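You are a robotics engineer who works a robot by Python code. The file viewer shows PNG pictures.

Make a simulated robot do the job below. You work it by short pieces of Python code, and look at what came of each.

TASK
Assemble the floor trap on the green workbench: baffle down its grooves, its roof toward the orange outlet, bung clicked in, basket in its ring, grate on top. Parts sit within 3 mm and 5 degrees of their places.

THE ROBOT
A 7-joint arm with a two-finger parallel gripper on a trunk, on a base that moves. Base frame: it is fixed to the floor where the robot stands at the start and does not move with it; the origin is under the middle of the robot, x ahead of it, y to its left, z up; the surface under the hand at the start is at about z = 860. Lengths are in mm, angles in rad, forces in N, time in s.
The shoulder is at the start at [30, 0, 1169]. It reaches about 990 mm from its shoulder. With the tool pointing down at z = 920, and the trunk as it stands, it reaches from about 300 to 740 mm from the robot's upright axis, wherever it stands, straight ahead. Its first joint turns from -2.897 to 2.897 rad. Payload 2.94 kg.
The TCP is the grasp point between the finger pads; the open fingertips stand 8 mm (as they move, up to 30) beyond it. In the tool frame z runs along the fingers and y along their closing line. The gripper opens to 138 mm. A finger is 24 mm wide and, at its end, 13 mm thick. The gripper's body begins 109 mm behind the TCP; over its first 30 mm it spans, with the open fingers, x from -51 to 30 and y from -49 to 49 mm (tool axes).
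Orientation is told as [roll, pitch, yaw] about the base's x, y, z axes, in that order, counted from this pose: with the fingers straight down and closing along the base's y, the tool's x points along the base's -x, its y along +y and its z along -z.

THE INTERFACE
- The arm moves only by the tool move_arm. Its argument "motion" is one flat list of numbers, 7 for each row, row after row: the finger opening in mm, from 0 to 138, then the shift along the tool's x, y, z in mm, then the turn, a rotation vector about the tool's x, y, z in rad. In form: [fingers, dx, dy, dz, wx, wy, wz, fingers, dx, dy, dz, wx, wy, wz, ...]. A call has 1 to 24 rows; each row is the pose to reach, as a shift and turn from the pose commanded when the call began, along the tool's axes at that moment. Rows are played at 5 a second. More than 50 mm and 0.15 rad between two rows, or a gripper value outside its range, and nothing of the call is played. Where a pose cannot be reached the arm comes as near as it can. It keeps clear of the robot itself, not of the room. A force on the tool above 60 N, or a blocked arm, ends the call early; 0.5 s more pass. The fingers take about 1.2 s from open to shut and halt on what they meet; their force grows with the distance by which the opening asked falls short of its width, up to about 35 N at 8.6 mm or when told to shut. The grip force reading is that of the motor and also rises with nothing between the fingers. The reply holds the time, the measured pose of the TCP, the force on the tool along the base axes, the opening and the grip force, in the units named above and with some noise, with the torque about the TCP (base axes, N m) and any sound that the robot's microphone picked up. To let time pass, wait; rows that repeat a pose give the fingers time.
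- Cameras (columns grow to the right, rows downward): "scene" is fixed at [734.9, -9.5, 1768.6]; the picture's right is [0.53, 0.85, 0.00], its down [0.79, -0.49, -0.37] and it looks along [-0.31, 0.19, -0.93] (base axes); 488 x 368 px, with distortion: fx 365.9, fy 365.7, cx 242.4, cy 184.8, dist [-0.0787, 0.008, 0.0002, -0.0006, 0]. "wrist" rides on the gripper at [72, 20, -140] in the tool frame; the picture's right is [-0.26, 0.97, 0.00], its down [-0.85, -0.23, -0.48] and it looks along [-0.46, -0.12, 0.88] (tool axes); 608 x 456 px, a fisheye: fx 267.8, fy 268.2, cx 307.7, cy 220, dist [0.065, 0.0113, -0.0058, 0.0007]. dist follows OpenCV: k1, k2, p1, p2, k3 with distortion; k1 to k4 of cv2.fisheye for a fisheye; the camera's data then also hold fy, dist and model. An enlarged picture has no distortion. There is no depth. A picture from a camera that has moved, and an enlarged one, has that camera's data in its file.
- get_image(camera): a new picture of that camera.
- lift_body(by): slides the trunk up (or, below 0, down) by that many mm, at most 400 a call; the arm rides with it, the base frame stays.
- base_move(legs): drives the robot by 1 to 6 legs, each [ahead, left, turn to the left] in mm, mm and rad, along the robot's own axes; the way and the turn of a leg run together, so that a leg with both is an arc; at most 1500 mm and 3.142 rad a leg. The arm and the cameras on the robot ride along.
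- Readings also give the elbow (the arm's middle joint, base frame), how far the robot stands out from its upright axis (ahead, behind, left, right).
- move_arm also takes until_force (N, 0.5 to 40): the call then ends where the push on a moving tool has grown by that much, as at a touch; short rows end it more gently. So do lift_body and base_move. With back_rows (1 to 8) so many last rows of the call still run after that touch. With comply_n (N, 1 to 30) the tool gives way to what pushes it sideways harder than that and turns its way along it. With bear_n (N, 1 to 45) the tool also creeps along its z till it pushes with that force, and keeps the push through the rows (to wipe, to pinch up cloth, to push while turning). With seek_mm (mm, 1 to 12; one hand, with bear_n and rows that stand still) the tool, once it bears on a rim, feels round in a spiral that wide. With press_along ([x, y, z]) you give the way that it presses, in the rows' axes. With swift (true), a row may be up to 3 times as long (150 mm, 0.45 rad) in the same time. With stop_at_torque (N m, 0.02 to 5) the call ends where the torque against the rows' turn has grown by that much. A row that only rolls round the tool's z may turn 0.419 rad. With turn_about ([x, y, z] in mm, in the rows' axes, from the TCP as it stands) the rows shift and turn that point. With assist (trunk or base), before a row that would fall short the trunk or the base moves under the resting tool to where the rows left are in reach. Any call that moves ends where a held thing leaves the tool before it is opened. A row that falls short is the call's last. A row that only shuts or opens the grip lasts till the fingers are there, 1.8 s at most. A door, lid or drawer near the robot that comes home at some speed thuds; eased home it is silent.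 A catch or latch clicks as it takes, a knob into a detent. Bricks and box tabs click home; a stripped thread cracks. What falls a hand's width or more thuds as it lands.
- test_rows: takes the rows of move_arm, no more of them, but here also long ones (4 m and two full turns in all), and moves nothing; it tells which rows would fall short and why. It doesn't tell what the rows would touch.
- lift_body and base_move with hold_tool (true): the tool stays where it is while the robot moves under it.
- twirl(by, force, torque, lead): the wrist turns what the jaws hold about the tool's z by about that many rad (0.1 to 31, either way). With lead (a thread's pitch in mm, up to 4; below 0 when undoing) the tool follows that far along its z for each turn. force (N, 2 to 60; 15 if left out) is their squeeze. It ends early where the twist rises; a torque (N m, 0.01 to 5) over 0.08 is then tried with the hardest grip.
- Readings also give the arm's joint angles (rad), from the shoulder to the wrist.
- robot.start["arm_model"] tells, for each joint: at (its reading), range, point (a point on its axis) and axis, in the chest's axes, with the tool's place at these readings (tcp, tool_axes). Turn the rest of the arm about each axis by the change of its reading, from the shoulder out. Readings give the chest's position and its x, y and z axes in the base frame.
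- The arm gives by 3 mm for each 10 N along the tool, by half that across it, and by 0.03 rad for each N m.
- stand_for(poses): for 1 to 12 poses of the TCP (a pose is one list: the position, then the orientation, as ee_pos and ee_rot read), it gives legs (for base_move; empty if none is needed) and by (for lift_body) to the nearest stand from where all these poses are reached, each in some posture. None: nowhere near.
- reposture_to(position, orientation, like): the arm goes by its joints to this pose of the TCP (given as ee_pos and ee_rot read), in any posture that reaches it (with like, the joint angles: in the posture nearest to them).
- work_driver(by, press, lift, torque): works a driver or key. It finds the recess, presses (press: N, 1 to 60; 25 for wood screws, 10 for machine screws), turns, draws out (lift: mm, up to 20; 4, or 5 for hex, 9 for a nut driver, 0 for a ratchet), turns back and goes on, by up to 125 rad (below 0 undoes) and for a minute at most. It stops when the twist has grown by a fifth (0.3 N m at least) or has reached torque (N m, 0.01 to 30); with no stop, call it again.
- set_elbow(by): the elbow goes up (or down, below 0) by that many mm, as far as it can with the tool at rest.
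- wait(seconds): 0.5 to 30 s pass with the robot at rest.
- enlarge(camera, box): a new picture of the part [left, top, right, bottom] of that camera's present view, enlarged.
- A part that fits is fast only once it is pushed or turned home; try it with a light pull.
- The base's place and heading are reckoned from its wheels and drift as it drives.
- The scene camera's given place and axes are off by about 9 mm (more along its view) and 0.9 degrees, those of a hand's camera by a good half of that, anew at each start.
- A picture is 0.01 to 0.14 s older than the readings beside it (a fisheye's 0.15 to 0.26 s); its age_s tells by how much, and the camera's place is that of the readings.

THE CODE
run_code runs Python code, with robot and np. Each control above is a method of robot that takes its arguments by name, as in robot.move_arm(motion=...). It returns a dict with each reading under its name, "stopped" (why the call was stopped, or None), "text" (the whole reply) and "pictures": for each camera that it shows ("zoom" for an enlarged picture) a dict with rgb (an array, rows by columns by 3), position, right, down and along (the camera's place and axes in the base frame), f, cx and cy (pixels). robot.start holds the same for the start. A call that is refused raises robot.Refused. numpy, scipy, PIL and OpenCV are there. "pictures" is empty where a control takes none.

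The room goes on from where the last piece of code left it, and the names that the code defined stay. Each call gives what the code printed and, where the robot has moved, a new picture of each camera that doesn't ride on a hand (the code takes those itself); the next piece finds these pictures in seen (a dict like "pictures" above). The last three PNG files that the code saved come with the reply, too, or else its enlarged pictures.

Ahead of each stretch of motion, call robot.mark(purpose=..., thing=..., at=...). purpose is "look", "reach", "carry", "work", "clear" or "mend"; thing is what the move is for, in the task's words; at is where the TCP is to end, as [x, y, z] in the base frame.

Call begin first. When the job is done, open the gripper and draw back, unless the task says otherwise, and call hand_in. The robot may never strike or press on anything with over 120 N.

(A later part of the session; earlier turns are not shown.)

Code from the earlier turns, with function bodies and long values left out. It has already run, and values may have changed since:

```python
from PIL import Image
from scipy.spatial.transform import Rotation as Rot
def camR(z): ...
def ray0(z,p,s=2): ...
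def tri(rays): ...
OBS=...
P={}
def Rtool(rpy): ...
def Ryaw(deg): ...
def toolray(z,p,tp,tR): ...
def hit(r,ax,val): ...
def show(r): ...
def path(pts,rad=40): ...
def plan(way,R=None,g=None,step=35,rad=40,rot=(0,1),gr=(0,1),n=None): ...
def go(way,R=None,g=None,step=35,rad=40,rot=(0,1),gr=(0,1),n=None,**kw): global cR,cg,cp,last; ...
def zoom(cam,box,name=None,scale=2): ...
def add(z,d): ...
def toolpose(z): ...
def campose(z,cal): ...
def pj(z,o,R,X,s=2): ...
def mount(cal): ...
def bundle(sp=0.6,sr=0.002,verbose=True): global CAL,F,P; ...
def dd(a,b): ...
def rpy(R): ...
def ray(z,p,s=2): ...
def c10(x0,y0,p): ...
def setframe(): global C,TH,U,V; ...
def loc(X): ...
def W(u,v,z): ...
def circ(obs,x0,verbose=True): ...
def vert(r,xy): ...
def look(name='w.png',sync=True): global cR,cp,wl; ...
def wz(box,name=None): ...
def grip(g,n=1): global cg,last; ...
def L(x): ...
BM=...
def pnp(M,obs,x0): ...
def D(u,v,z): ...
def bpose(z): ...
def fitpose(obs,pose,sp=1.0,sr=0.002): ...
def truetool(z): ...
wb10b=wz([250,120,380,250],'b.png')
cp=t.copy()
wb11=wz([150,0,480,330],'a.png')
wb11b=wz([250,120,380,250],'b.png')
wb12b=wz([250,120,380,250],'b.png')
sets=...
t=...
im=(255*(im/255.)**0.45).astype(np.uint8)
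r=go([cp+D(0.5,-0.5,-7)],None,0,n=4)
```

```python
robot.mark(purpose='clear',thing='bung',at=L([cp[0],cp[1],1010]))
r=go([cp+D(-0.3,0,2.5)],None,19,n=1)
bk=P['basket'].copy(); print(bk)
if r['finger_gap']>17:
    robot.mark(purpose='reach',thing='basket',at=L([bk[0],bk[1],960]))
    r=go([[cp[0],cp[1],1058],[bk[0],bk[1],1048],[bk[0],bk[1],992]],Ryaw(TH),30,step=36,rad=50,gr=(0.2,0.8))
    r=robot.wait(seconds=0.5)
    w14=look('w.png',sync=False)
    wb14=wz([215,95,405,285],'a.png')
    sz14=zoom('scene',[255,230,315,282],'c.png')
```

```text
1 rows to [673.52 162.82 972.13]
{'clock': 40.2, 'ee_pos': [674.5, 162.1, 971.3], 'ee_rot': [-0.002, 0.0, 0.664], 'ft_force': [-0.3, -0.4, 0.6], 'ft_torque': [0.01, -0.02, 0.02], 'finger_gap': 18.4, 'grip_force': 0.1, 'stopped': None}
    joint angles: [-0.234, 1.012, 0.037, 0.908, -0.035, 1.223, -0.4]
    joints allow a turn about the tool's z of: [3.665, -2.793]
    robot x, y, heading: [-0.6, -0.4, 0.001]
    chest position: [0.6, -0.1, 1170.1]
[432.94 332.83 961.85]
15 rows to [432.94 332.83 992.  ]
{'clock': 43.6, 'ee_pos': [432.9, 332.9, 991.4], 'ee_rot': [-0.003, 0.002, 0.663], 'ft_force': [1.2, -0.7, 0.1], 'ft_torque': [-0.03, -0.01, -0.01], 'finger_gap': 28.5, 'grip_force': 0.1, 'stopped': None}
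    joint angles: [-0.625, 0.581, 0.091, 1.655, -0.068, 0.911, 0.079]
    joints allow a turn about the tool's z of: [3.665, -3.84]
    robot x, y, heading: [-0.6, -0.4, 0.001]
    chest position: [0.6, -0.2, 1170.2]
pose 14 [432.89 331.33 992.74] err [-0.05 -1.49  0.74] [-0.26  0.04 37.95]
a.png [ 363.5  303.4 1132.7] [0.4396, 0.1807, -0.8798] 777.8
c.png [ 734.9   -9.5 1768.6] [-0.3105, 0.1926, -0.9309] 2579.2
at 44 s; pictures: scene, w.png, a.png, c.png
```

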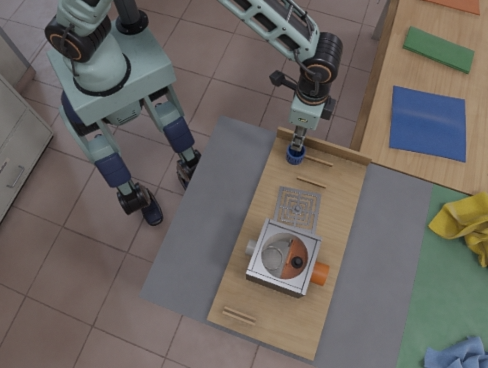

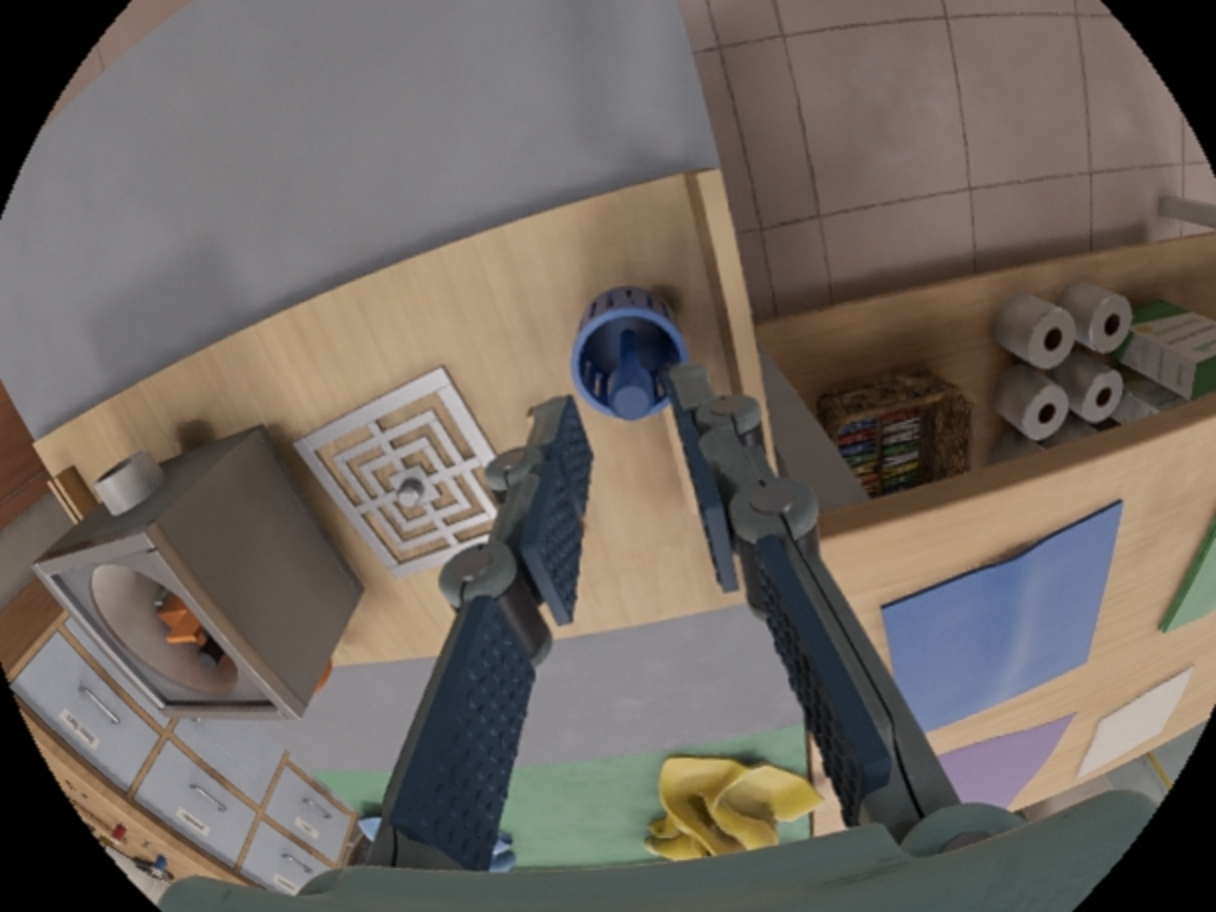

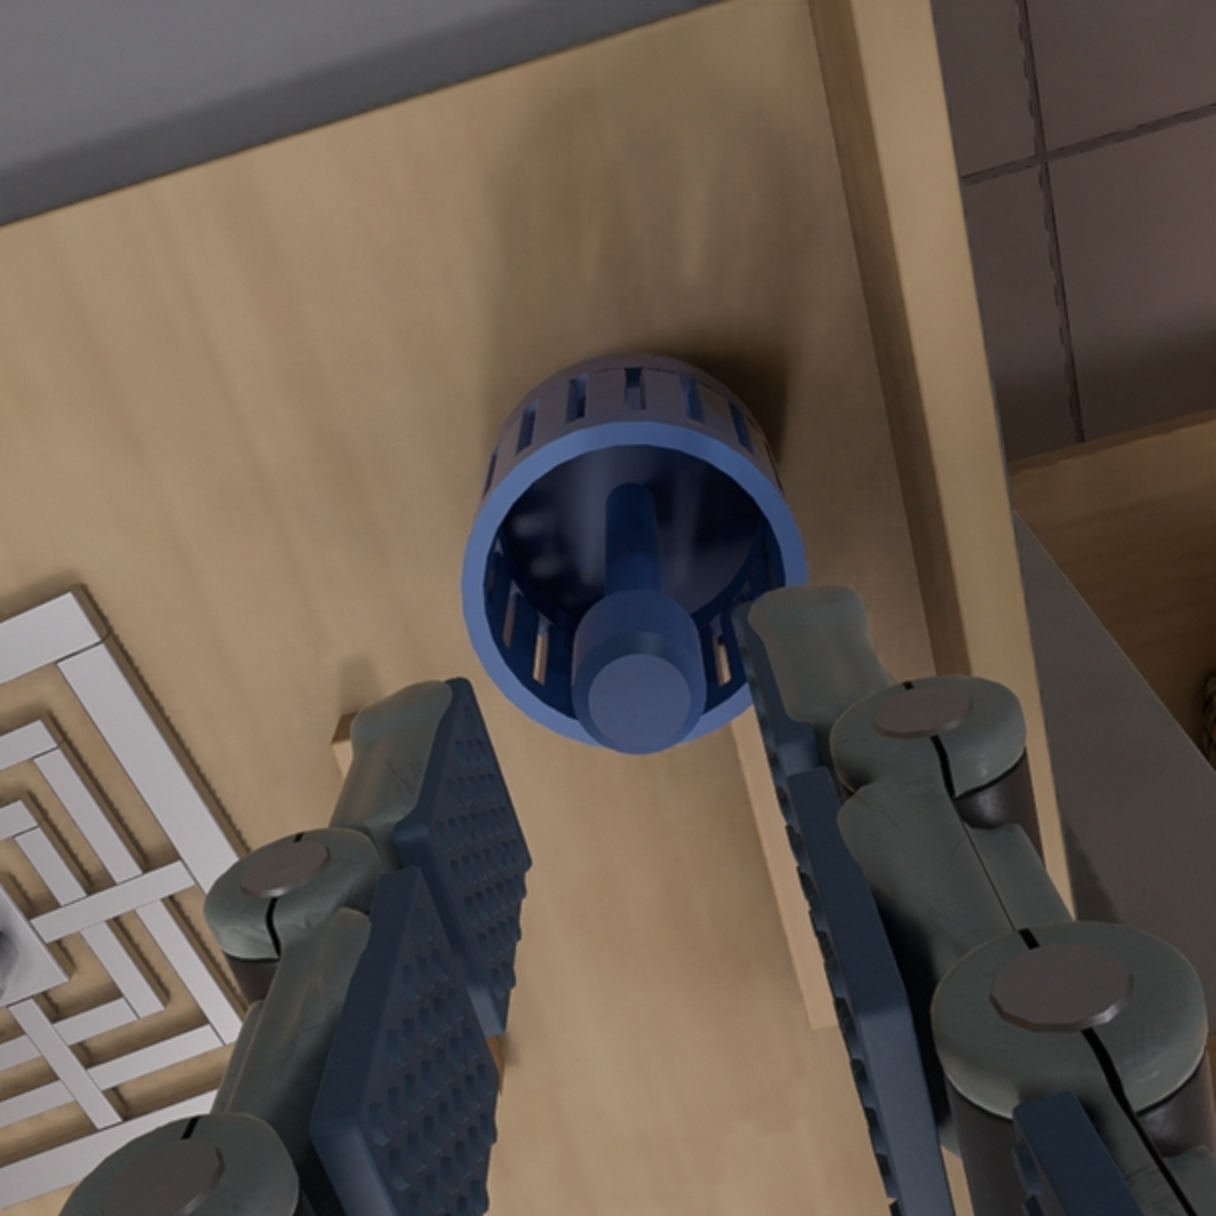

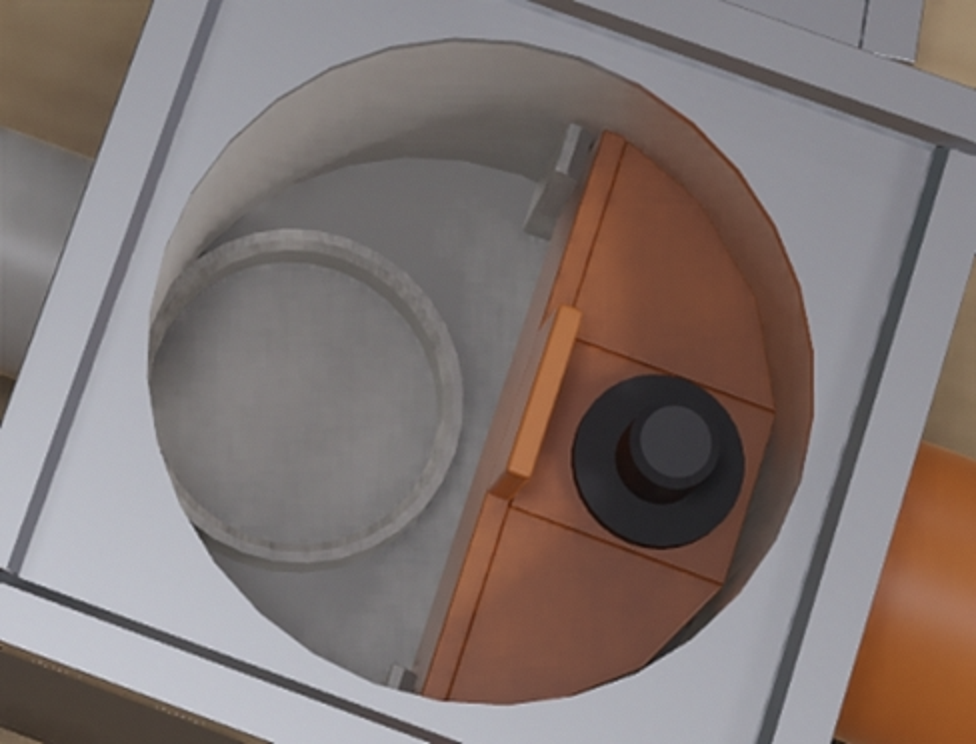

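```python
add(wb14,{'basket':(640,699),'G1':(69,591)})
bundle(verbose=False); setframe(); B=np.array([U,V,[0,0,1]]).T
t,R=truetool(wb14); kt=R.T@(P['basket']-t); print(t,P['basket'],kt,[round(float(np.linalg.norm(pj(z,*campose(z,CAL),P['basket'])-p)),1) for z,p in OBS['basket']])
if np.linalg.norm(kt[:2])<4:
    cp=t.copy(); bk=P['basket']
    r=go([[bk[0],bk[1],982],[bk[0],bk[1],959]],None,26,step=8,rad=5,until_force=5)
    if not r['stopped']: r=grip(0,2)
    w15=look(None,sync=False)
    wb15=wz([200,95,400,295],'a.png')
```

```text
cost 46.67623022683623 n 385 max 3.5300708232843134
s [  2.04 -11.7   -6.78] [-0.16 -0.62  0.12]
w [-3.43 -0.65  1.94] [ 0.08 -0.34  0.34]
sd w [0.28 2.06 3.75] [0.1  0.09 0.05] mount [  72.56   16.6  -137.99]
0 [ 0.51  0.54 -0.09] [-0.06 -0.04  0.  ]
1 [ 0.23 -0.21 -0.39] [ 0.08  0.01 -0.01]
2 [ 0.07 -0.08  0.05] [-0.03  0.06  0.06]
4 [0.02 0.2  0.95] [-0.   -0.04  0.01]
5 [ 0.1   1.51 -2.12] [-0.    0.02 -0.04]
7 [ 0.49  0.25 -0.08] [-0.05  0.1  -0.05]
9 [-0.12 -0.67  0.75] [ 0.02 -0.06 -0.02]
14 [-0.05 -0.51  0.25] [ 0.03  0.04 -0.01]
C [649.77 143.44   0.  ] 38.049637617440816
[432.5  331.24 992.25] [433.11 333.14 961.78] [-1.68  1.25 30.46] [1.7, 1.5, 0.8]
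6 rows to [433.11 333.14 959.  ]
{'clock': 46.0, 'ee_pos': [431.6, 333.7, 957.3], 'ee_rot': [-0.003, 0.002, 0.663], 'ft_force': [-0.1, 0.1, -0.7], 'ft_torque': [0.02, -0.02, 0.01], 'finger_gap': 25.6, 'grip_force': 0.0, 'stopped': None}
    joint angles: [-0.632, 0.635, 0.087, 1.672, -0.075, 0.84, 0.087]
    joints allow a turn about the tool's z of: [3.665, -3.84]
    robot x, y, heading: [-0.6, -0.4, 0.001]
    chest position: [0.5, -0.2, 1170.2]
{'clock': 47.0, 'ee_pos': [431.7, 333.6, 957.2], 'ee_rot': [-0.003, 0.002, 0.663], 'ft_force': [-0.3, 1.1, -0.5], 'ft_torque': [-0.01, -0.02, -0.02], 'finger_gap': 15.9, 'grip_force': 34.7, 'stopped': None}
    mean force: [-0.09, -0.09, -0.03]
    joint angles: [-0.63, 0.635, 0.087, 1.67, -0.075, 0.84, 0.087]
    joints allow a turn about the tool's z of: [3.665, -3.84]
    robot x, y, heading: [-0.6, -0.4, 0.001]
    chest position: [0.5, -0.2, 1170.2]
pose 15 [431.61 332.93 959.1 ] err [-1.5  -0.22  0.1 ] [-0.23  0.07 37.92]
a.png [ 362.3  305.  1099.1] [0.4391, 0.1806, -0.8801] 735.4
at 47 s; pictures: scene, a.png
```

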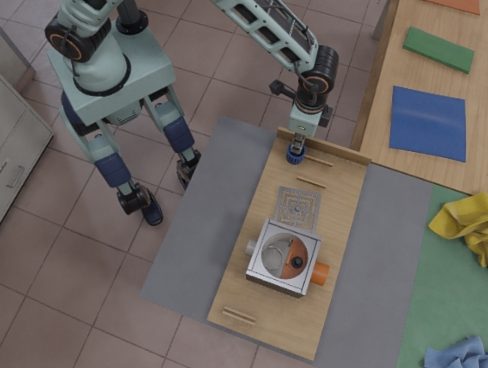

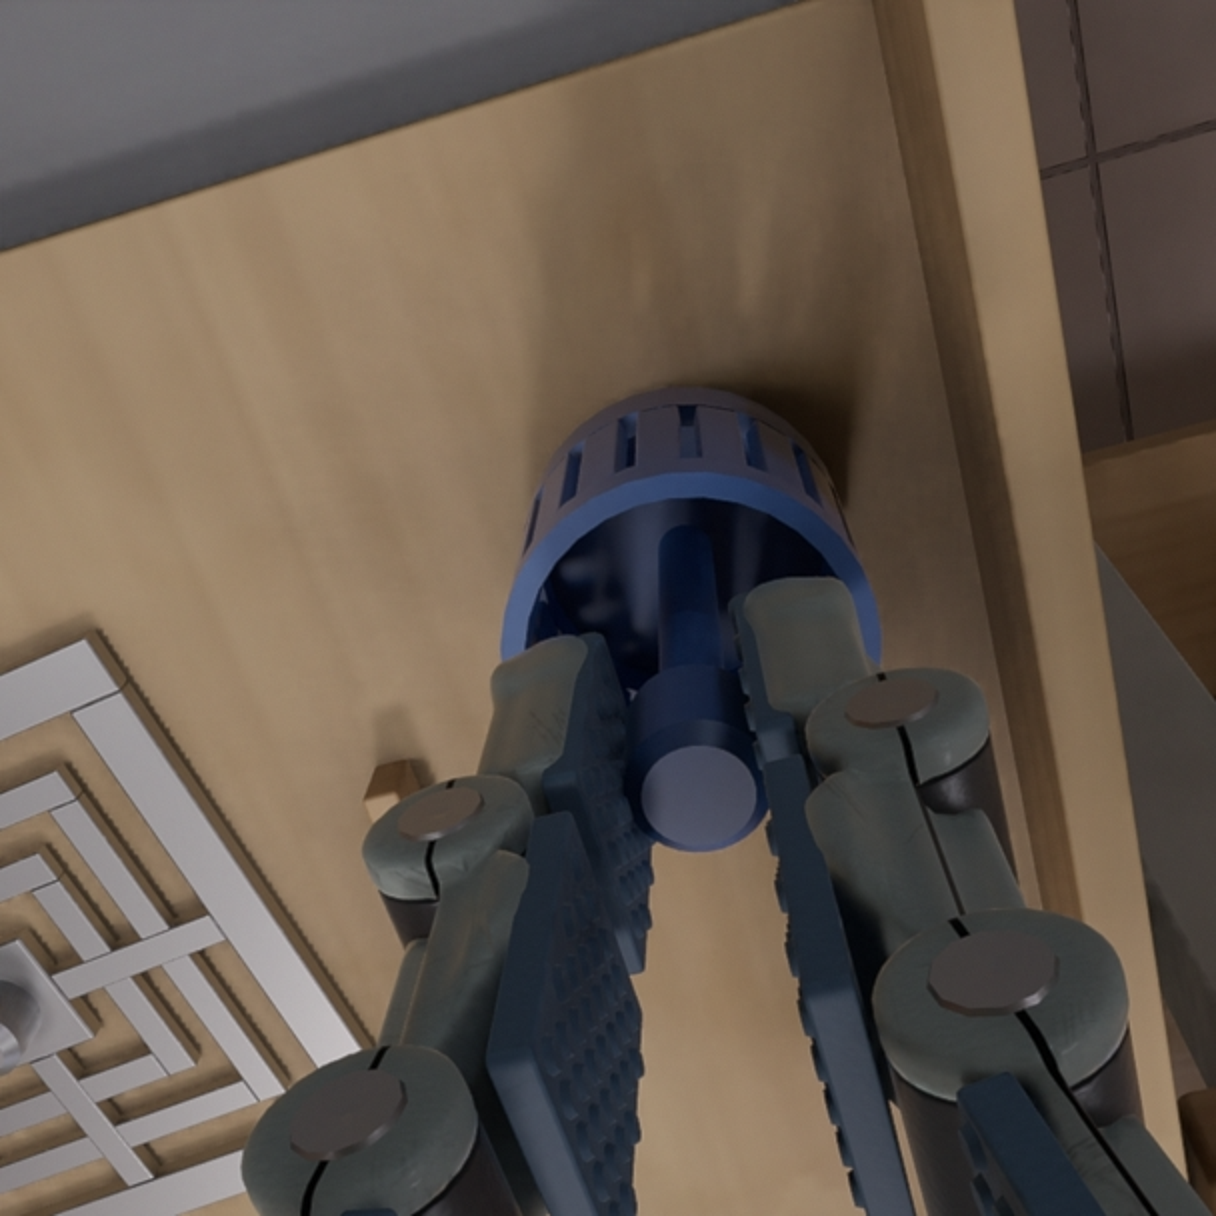

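```python
robot.mark(purpose='carry',thing='basket',at=L(W(-25.3,0,971)))
r=go([[cp[0],cp[1],1085],W(-23,0,1118),W(-23,0,1074)],Ryaw(TH),0,step=32,rad=80)
r=robot.wait(seconds=0.5)
w16=look(None,sync=False)
wb16=wz([200,60,430,290],'a.png')
wb16b=wz([255,135,375,255],'b.png')
```

```text
17 rows to [ 631.66  129.26 1074.  ]
{'clock': 50.7, 'ee_pos': [633.1, 130.5, 1073.7], 'ee_rot': [-0.003, 0.004, 0.663], 'ft_force': [0.0, 0.5, -0.1], 'ft_torque': [0.01, 0.01, -0.01], 'finger_gap': 15.9, 'grip_force': 34.8, 'stopped': None}
    joint angles: [-0.197, 0.752, 0.037, 1.094, -0.031, 1.297, -0.431]
    joints allow a turn about the tool's z of: [3.84, -2.793]
    robot x, y, heading: [-0.6, -0.4, 0.001]
    chest position: [0.6, -0.2, 1170.2]
pose 16 [ 631.29  130.86 1075.37] err [-0.37  1.6   1.37] [-0.19  0.08 37.99]
a.png [ 562.1  102.8 1215.4] [0.4383, 0.1815, -0.8803] 604.6
b.png [ 562.1  102.8 1215.4] [0.4383, 0.1815, -0.8803] 1301.4
at 51 s; pictures: scene, a.png, b.png
```

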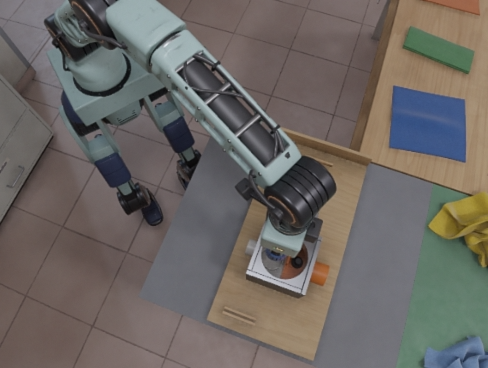

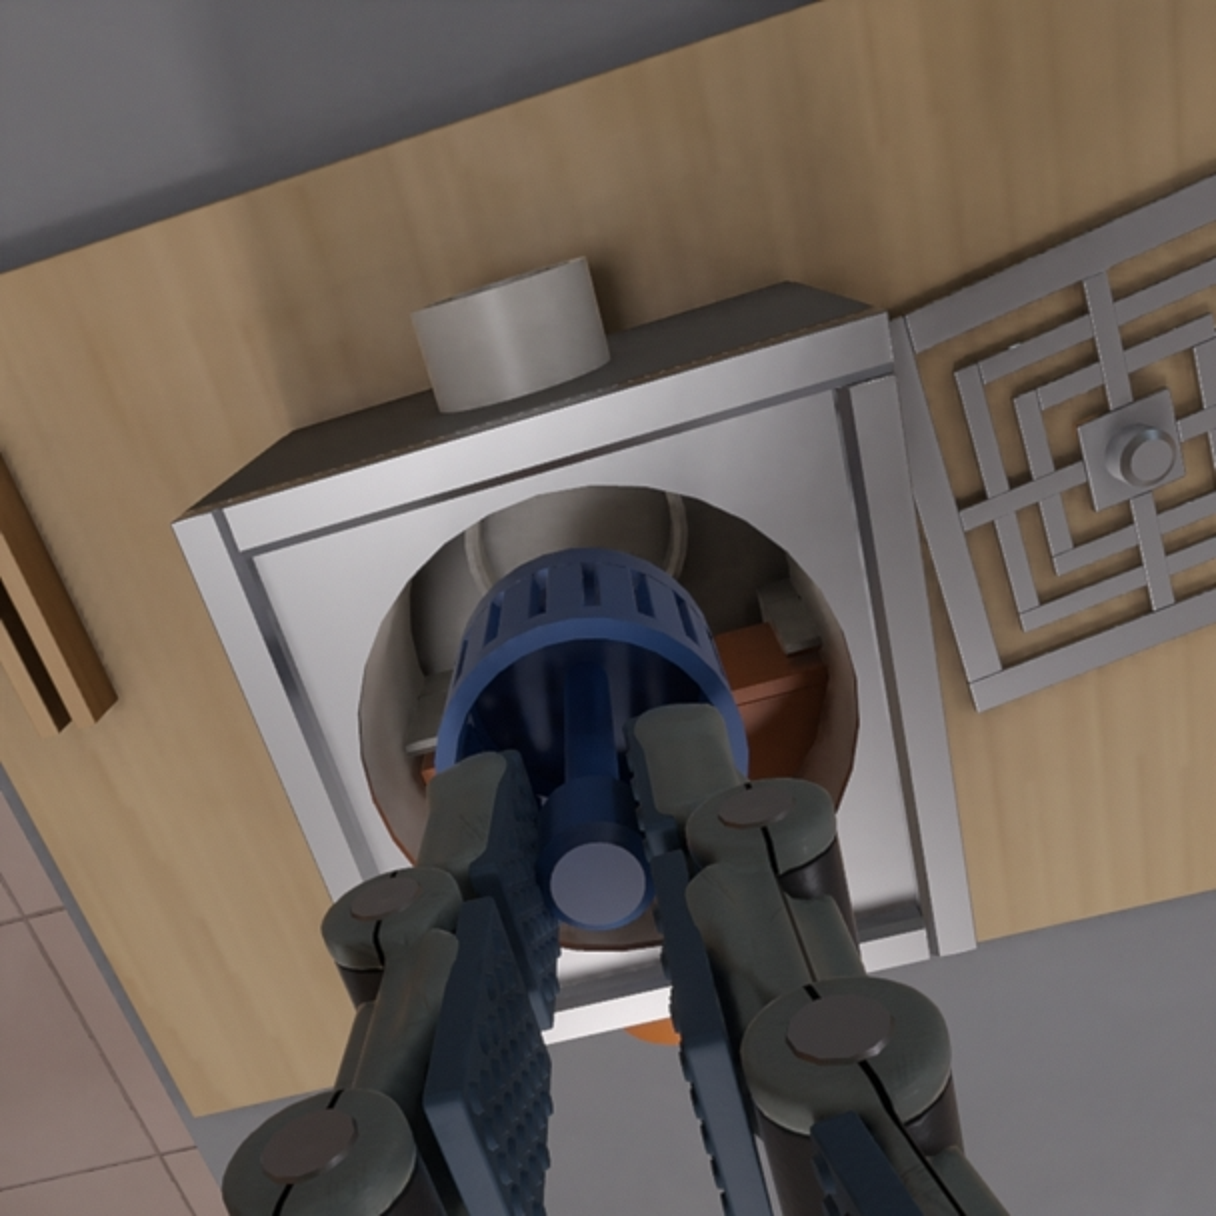

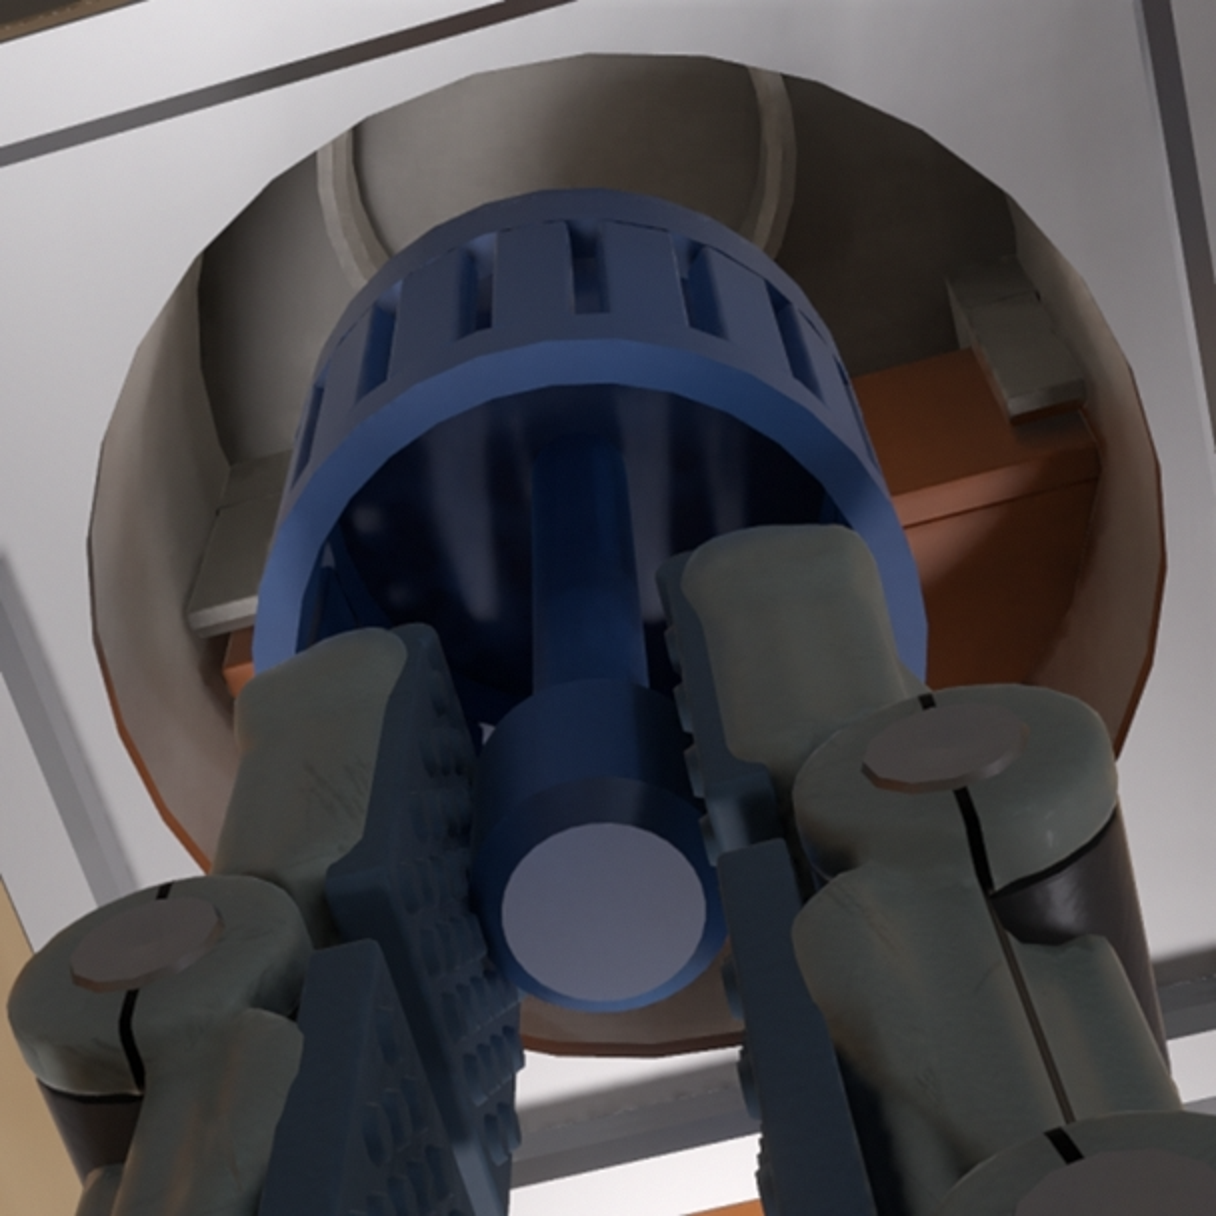

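```python
fitpose([(wb16,{'T1':(888,311),'T2':(976,949),'T4':(171,524),'G3':(977,713),'Gk':(1148,461)})],16)
t,R=truetool(wb16); print('tool',loc(t),np.degrees(rpy(R)))
print('knob',loc(hit(ray(wb16b,(604,912)),2,t[2]+3)))
rim=circ([(wb16b,[(252,660),(283,525),(400,392),(580,339),(760,379),(890,500),(927,630)])],[630,130,t[2]+3-35.8,24])
bot=circ([(wb16b,[(580,188),(470,209),(690,212),(385,268),(770,258)])],[630,130,t[2]+3-79.3+2,24])
print(loc(hit(ray(wb16b,(520,194)),2,t[2]+3-79.3+2)))
rg=circ([(wb16b,[(317,160),(331,240),(355,288),(797,150),(788,230),(783,85)])],[630,130,907,28])
```

```text
fitpose [-0.23  0.18  0.74] [ 0.03  0.09 -0.02] 1.6293740455229226
tool [ -21.88    1.38 1074.77] [-0.12  0.09 38.05]
knob [ -20.47    1.43 1077.77]
circle [ 632.86  131.67 1041.97] loc [ -20.57    1.15 1041.97] r 24.13 rms 0.07
circle [ 632.46  131.2  1000.47] loc [ -21.17    1.03 1000.47] r 23.54 rms 0.12
[ -44.75    2.39 1000.47]
circle [630.5  128.73 907.  ] loc [-24.24   0.29 907.  ] r 27.88 rms 0.13
at 51 s; pictures: none, as the robot has not moved
```

```python
kbas=R.T@(W(-20.6,1.15,t[2]-76.3)-t)
cp=t.copy()
r=go([cp+D(-1.5,-1,-30),cp+D(-3.4,-1,-85)],None,0,step=13,rad=20)
r=robot.wait(seconds=0.5)
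w17=look(None,sync=False)
wb17=wz([150,60,480,390],'a.png')
wb17b=wz([255,135,375,255],'b.png')
for k in ['T1','T2','T3','T4','G3','G4','Gk']: print(k,pj(wb17,*campose(wb17,CAL),P[k]))
```

```text
9 rows to [629.63 128.16 989.77]
{'clock': 53.5, 'ee_pos': [629.6, 128.3, 988.2], 'ee_rot': [-0.003, 0.002, 0.663], 'ft_force': [-0.2, 0.1, -1.1], 'ft_torque': [-0.02, 0.03, -0.03], 'finger_gap': 15.9, 'grip_force': 34.4, 'stopped': None}
    joint angles: [-0.192, 0.819, 0.037, 1.229, -0.035, 1.096, -0.431]
    joints allow a turn about the tool's z of: [3.84, -2.967]
    robot x, y, heading: [-0.6, -0.4, 0.001]
    chest position: [0.5, -0.2, 1170.2]
pose 17 [628.88 127.18 989.02] err [-0.74 -0.98 -0.76] [-0.2   0.04 37.98]
a.png [ 559.6   99.1 1129. ] [0.4389, 0.1816, -0.88] 388.2
b.png [ 559.6   99.1 1129. ] [0.4389, 0.1816, -0.88] 1301.4
T1 [909.22 294.15]
T2 [949.32 840.53]
T3 [445.04 934.69]
T4 [206.37 490.18]
G3 [916.79 587.27]
G4 [837.66 285.35]
Gk [1078.34  391.92]
at 54 s; pictures: scene, a.png, b.png
```

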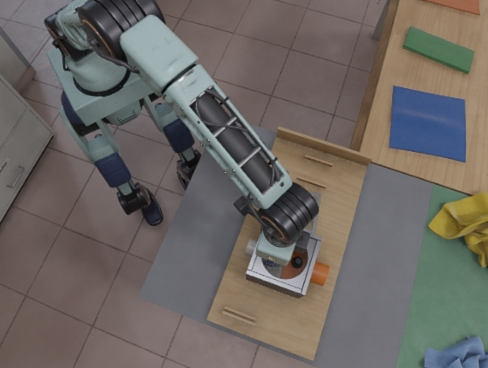

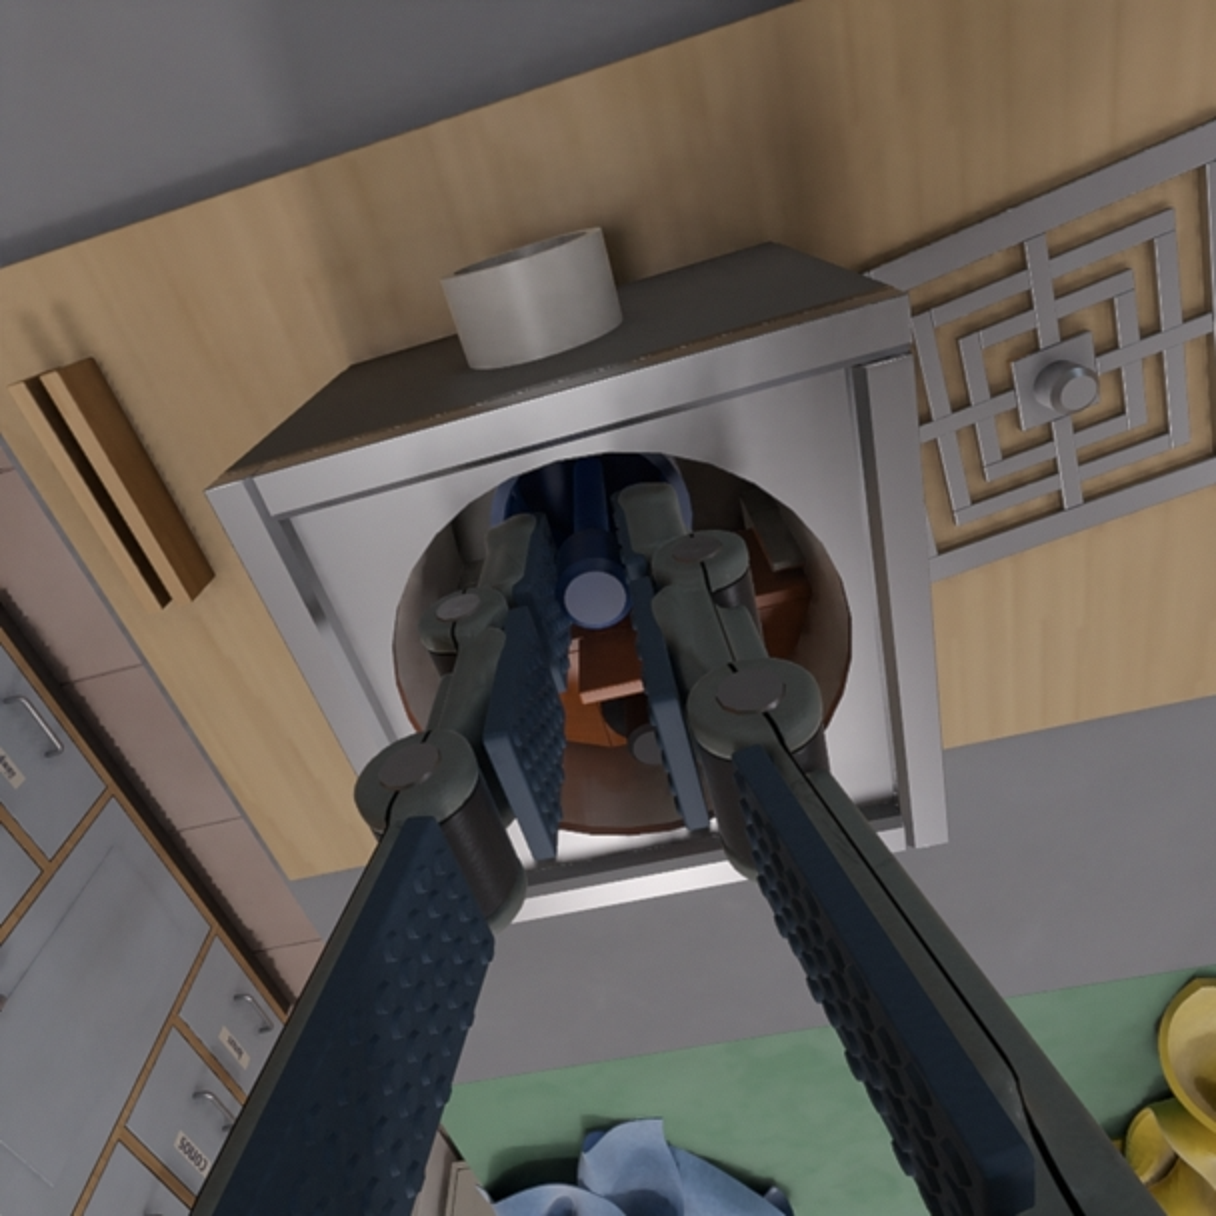

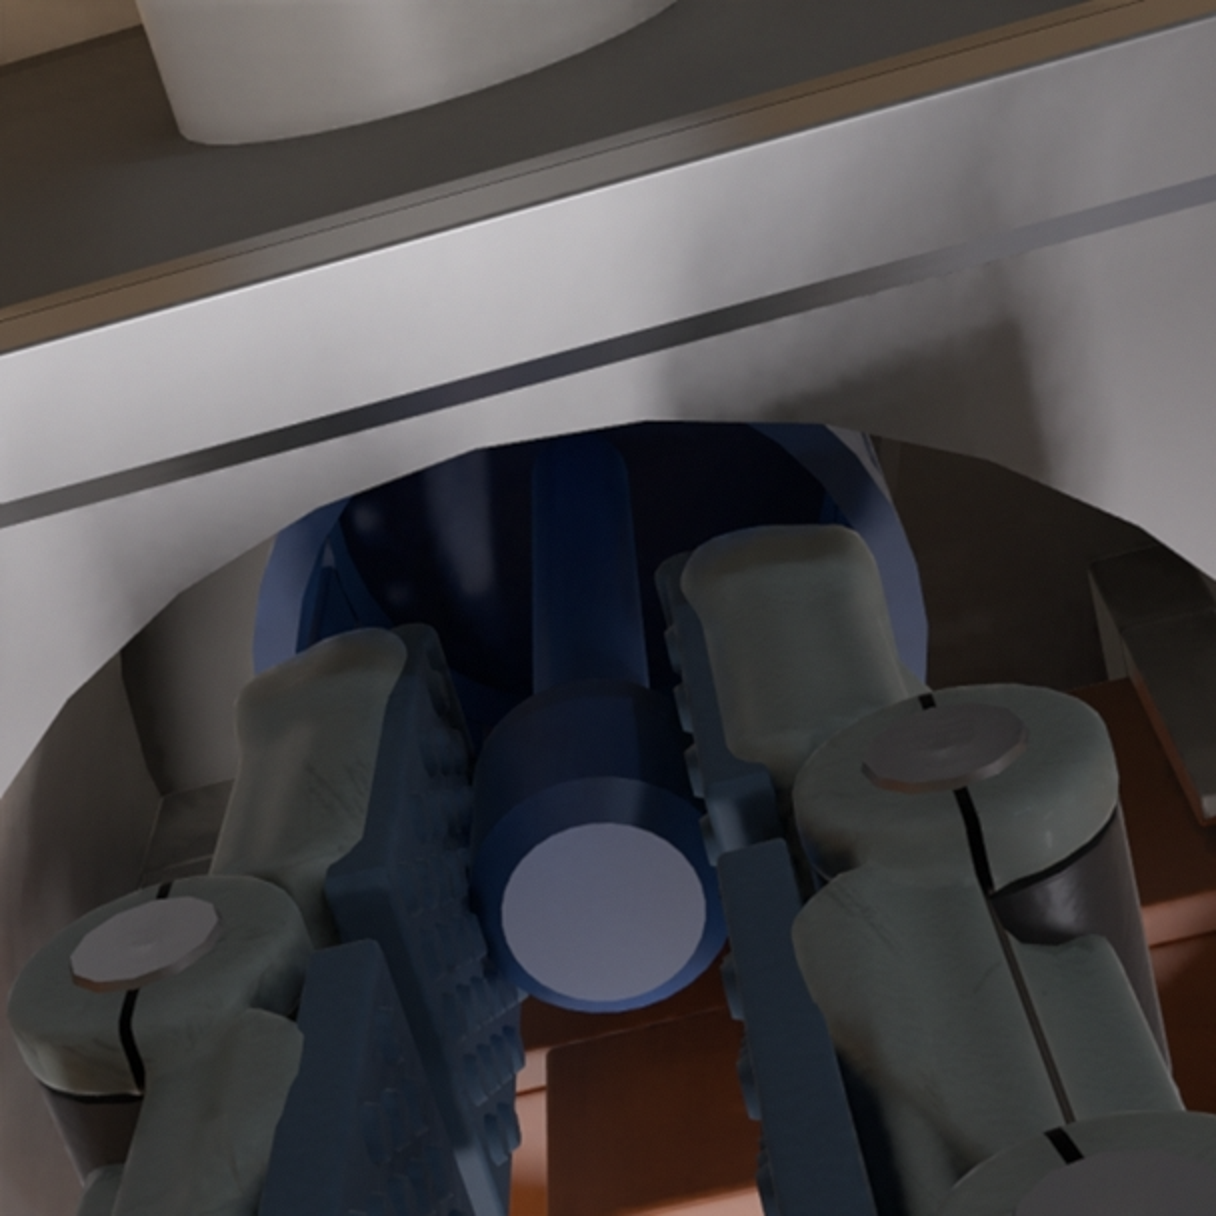

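```python
fitpose([(wb17,{'T1':(908,294),'T2':(948,841),'T4':(205,491),'Gk':(1077,391)})],17)
t,R=truetool(wb17); b=loc(t+R@kbas); print('tool',loc(t),'bottom',b)
du,dv=-24.3-b[0],0.1-b[1]; print(du,dv)
r=go([cp+D(du,dv,-3),cp+D(du,dv,894.5-b[2]-5)],None,0,step=3.5,rad=2,until_force=5)
cpl=cp.copy()
r=robot.wait(seconds=0.5); show(r)
w18=look(None,sync=False)
wb18=wz([150,60,480,390],'a.png')
t,R=truetool(wb18); print('bottom',loc(t+R@kbas))
for k in ['T1','T2','T3','T4','Gk']: print(k,pj(wb18,*campose(wb18,CAL),P[k]))
```

```text
fitpose [ 0.2  -0.08  0.06] [-0.01  0.02  0.03] 0.7623906817647139
tool [-26.42   0.32 988.95] bottom [-25.05  -0.   912.65]
0.7524280653839845 0.10273953016720289
9 rows to [630.15 128.7  966.62]
{'clock': 56.3, 'ee_pos': [630.6, 129.4, 970.9], 'ee_rot': [-0.003, 0.002, 0.663], 'ft_force': [0.8, -0.3, 0.7], 'ft_torque': [0.04, 0.0, 0.01], 'finger_gap': 15.9, 'grip_force': 34.3, 'stopped': "stopped in row 9: the force on the tool changed by as much as was asked; the commanded pose now lies on the row's line, as far along as the tool got"}
    joint angles: [-0.192, 0.843, 0.037, 1.237, -0.037, 1.061, -0.429]
    joints allow a turn about the tool's z of: [3.84, -2.967]
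    robot x, y, heading: [-0.6, -0.4, 0.001]
    chest position: [0.4, -0.2, 1170.1]
    stopped in row 9: the force on the tool changed by as much as was asked; the commanded pose now lies on the row's line, as far along as the tool got
{'clock': 56.8, 'ee_pos': [630.6, 129.4, 970.9], 'ee_rot': [-0.003, 0.002, 0.663], 'ft_force': [0.1, 0.5, 1.3], 'ft_torque': [0.02, -0.01, -0.01], 'finger_gap': 15.9, 'grip_force': 35.1, 'stopped': None}
    mean force: [0.31, 0.25, 0.43]
    joint angles: [-0.192, 0.843, 0.037, 1.237, -0.037, 1.061, -0.429]
    robot x, y, heading: [-0.6, -0.4, 0.001]
    chest position: [0.5, -0.2, 1170.1]
pose 18 [629.22 128.68 971.03] err [-1.38 -0.72  0.13] [-0.21  0.03 37.97]
a.png [ 559.9  100.6 1111. ] [0.4391, 0.1816, -0.8799] 388.2
bottom [-23.92   0.68 894.74]
T1 [947.61 305.46]
T2 [978.24 898.87]
T3 [428.61 995.64]
T4 [153.   524.17]
Gk [1112.05  405.41]
at 57 s; pictures: scene, a.png
```

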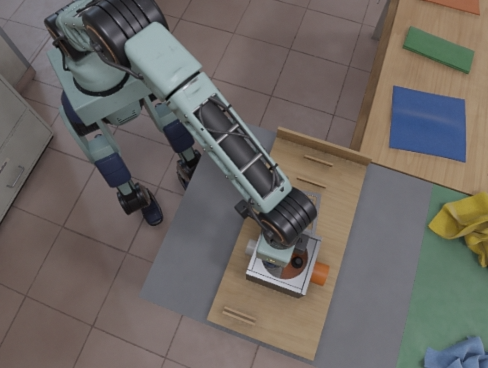

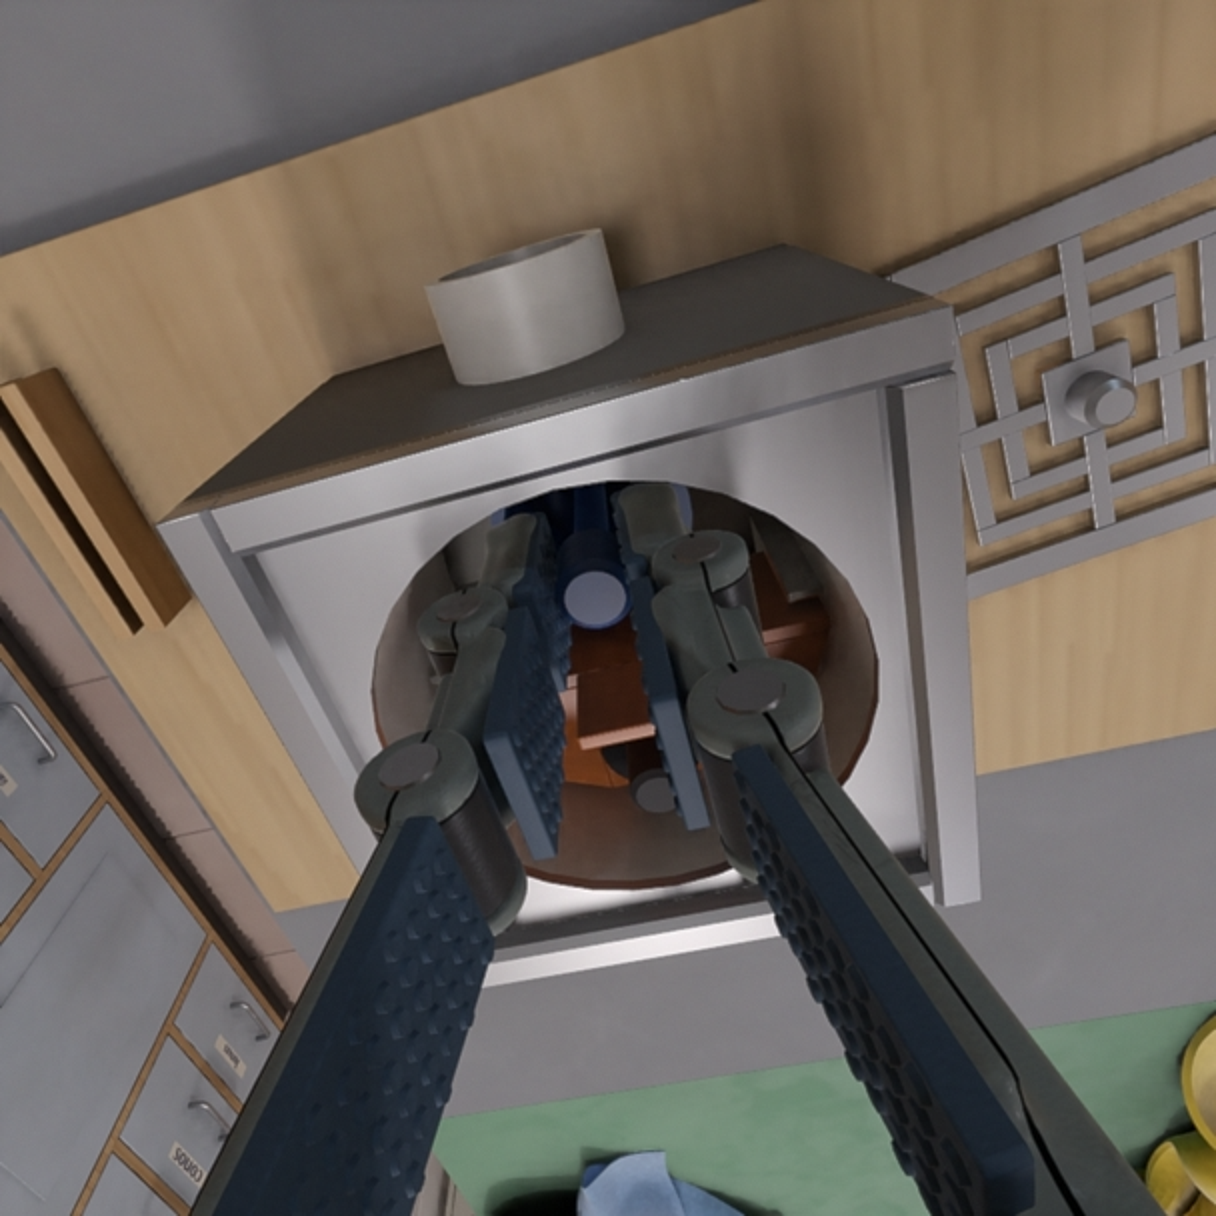

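```python
cp=np.array([630.15,128.7,971.0])
robot.mark(purpose='clear',thing='basket',at=L([cp[0],cp[1],1010]))
r=grip(24,1)
gk=np.mean([P[k] for k in ['G1','G2','G3','G4']],0); print(gk,P['Gk'])
a=P['G2']-P['G1']+P['G3']-P['G4']; b=P['G1']-P['G4']+P['G2']-P['G3']; GTH=np.degrees(np.arctan2(a[1]-b[0],a[0]+b[1])); print(GTH)
if r['finger_gap']>21:
    robot.mark(purpose='reach',thing='grate',at=L([gk[0],gk[1],903.5]))
    r=go([[cp[0],cp[1],1050],[gk[0],gk[1],1042],[gk[0],gk[1],928]],Ryaw(GTH),28,step=30,rad=50,rot=(0.2,0.8),gr=(0.3,0.5))
    r=robot.wait(seconds=0.5)
    w19=look(None,sync=False)
    wb19=wz([190,70,440,320],'a.png')
    sz19=zoom('scene',[255,230,315,282],'c.png')
    for k in ['G1','G2','G3','G4','Gk']: print(k,pj(wb19,*campose(wb19,CAL),P[k]))
```

```text
{'clock': 57.4, 'ee_pos': [630.5, 129.3, 970.8], 'ee_rot': [-0.003, 0.002, 0.663], 'ft_force': [-0.3, 0.2, 0.3], 'ft_torque': [-0.02, 0.02, 0.03], 'finger_gap': 24.6, 'grip_force': 0.1, 'stopped': None}
    mean force: [0.02, -0.32, -0.05]
    joint angles: [-0.192, 0.843, 0.037, 1.237, -0.037, 1.061, -0.429]
    joints allow a turn about the tool's z of: [3.84, -2.967]
    robot x, y, heading: [-0.6, -0.4, 0.001]
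    chest position: [0.5, -0.2, 1170.1]
[559.23 254.43 886.03] [559.21 254.18 898.16]
46.08004055498509
14 rows to [559.23 254.43 928.  ]
{'clock': 60.7, 'ee_pos': [559.2, 253.9, 927.1], 'ee_rot': [0.0, 0.007, 0.804], 'ft_force': [-0.2, -0.2, -0.3], 'ft_torque': [0.03, 0.02, 0.0], 'finger_gap': 27.9, 'grip_force': 0.0, 'stopped': None}
    joint angles: [-0.394, 0.841, 0.087, 1.382, -0.084, 0.929, -0.302]
    joints allow a turn about the tool's z of: [3.84, -3.142]
    robot x, y, heading: [-0.6, -0.4, 0.001]
    chest position: [0.4, -0.2, 1170.2]
pose 19 [559.77 254.2  928.61] err [ 0.53 -0.23  0.61] [-0.02  0.23 45.95]
a.png [ 495.7  216.8 1068.9] [0.4054, 0.2406, -0.882] 557.9
c.png [ 734.9   -9.5 1768.6] [-0.3105, 0.1926, -0.9309] 2579.2
G1 [857.13 196.43]
G2 [945.75 812.8 ]
G3 [403.34 936.64]
G4 [172.26 404.56]
Gk [593.3  654.14]
at 61 s; pictures: scene, a.png, c.png
```

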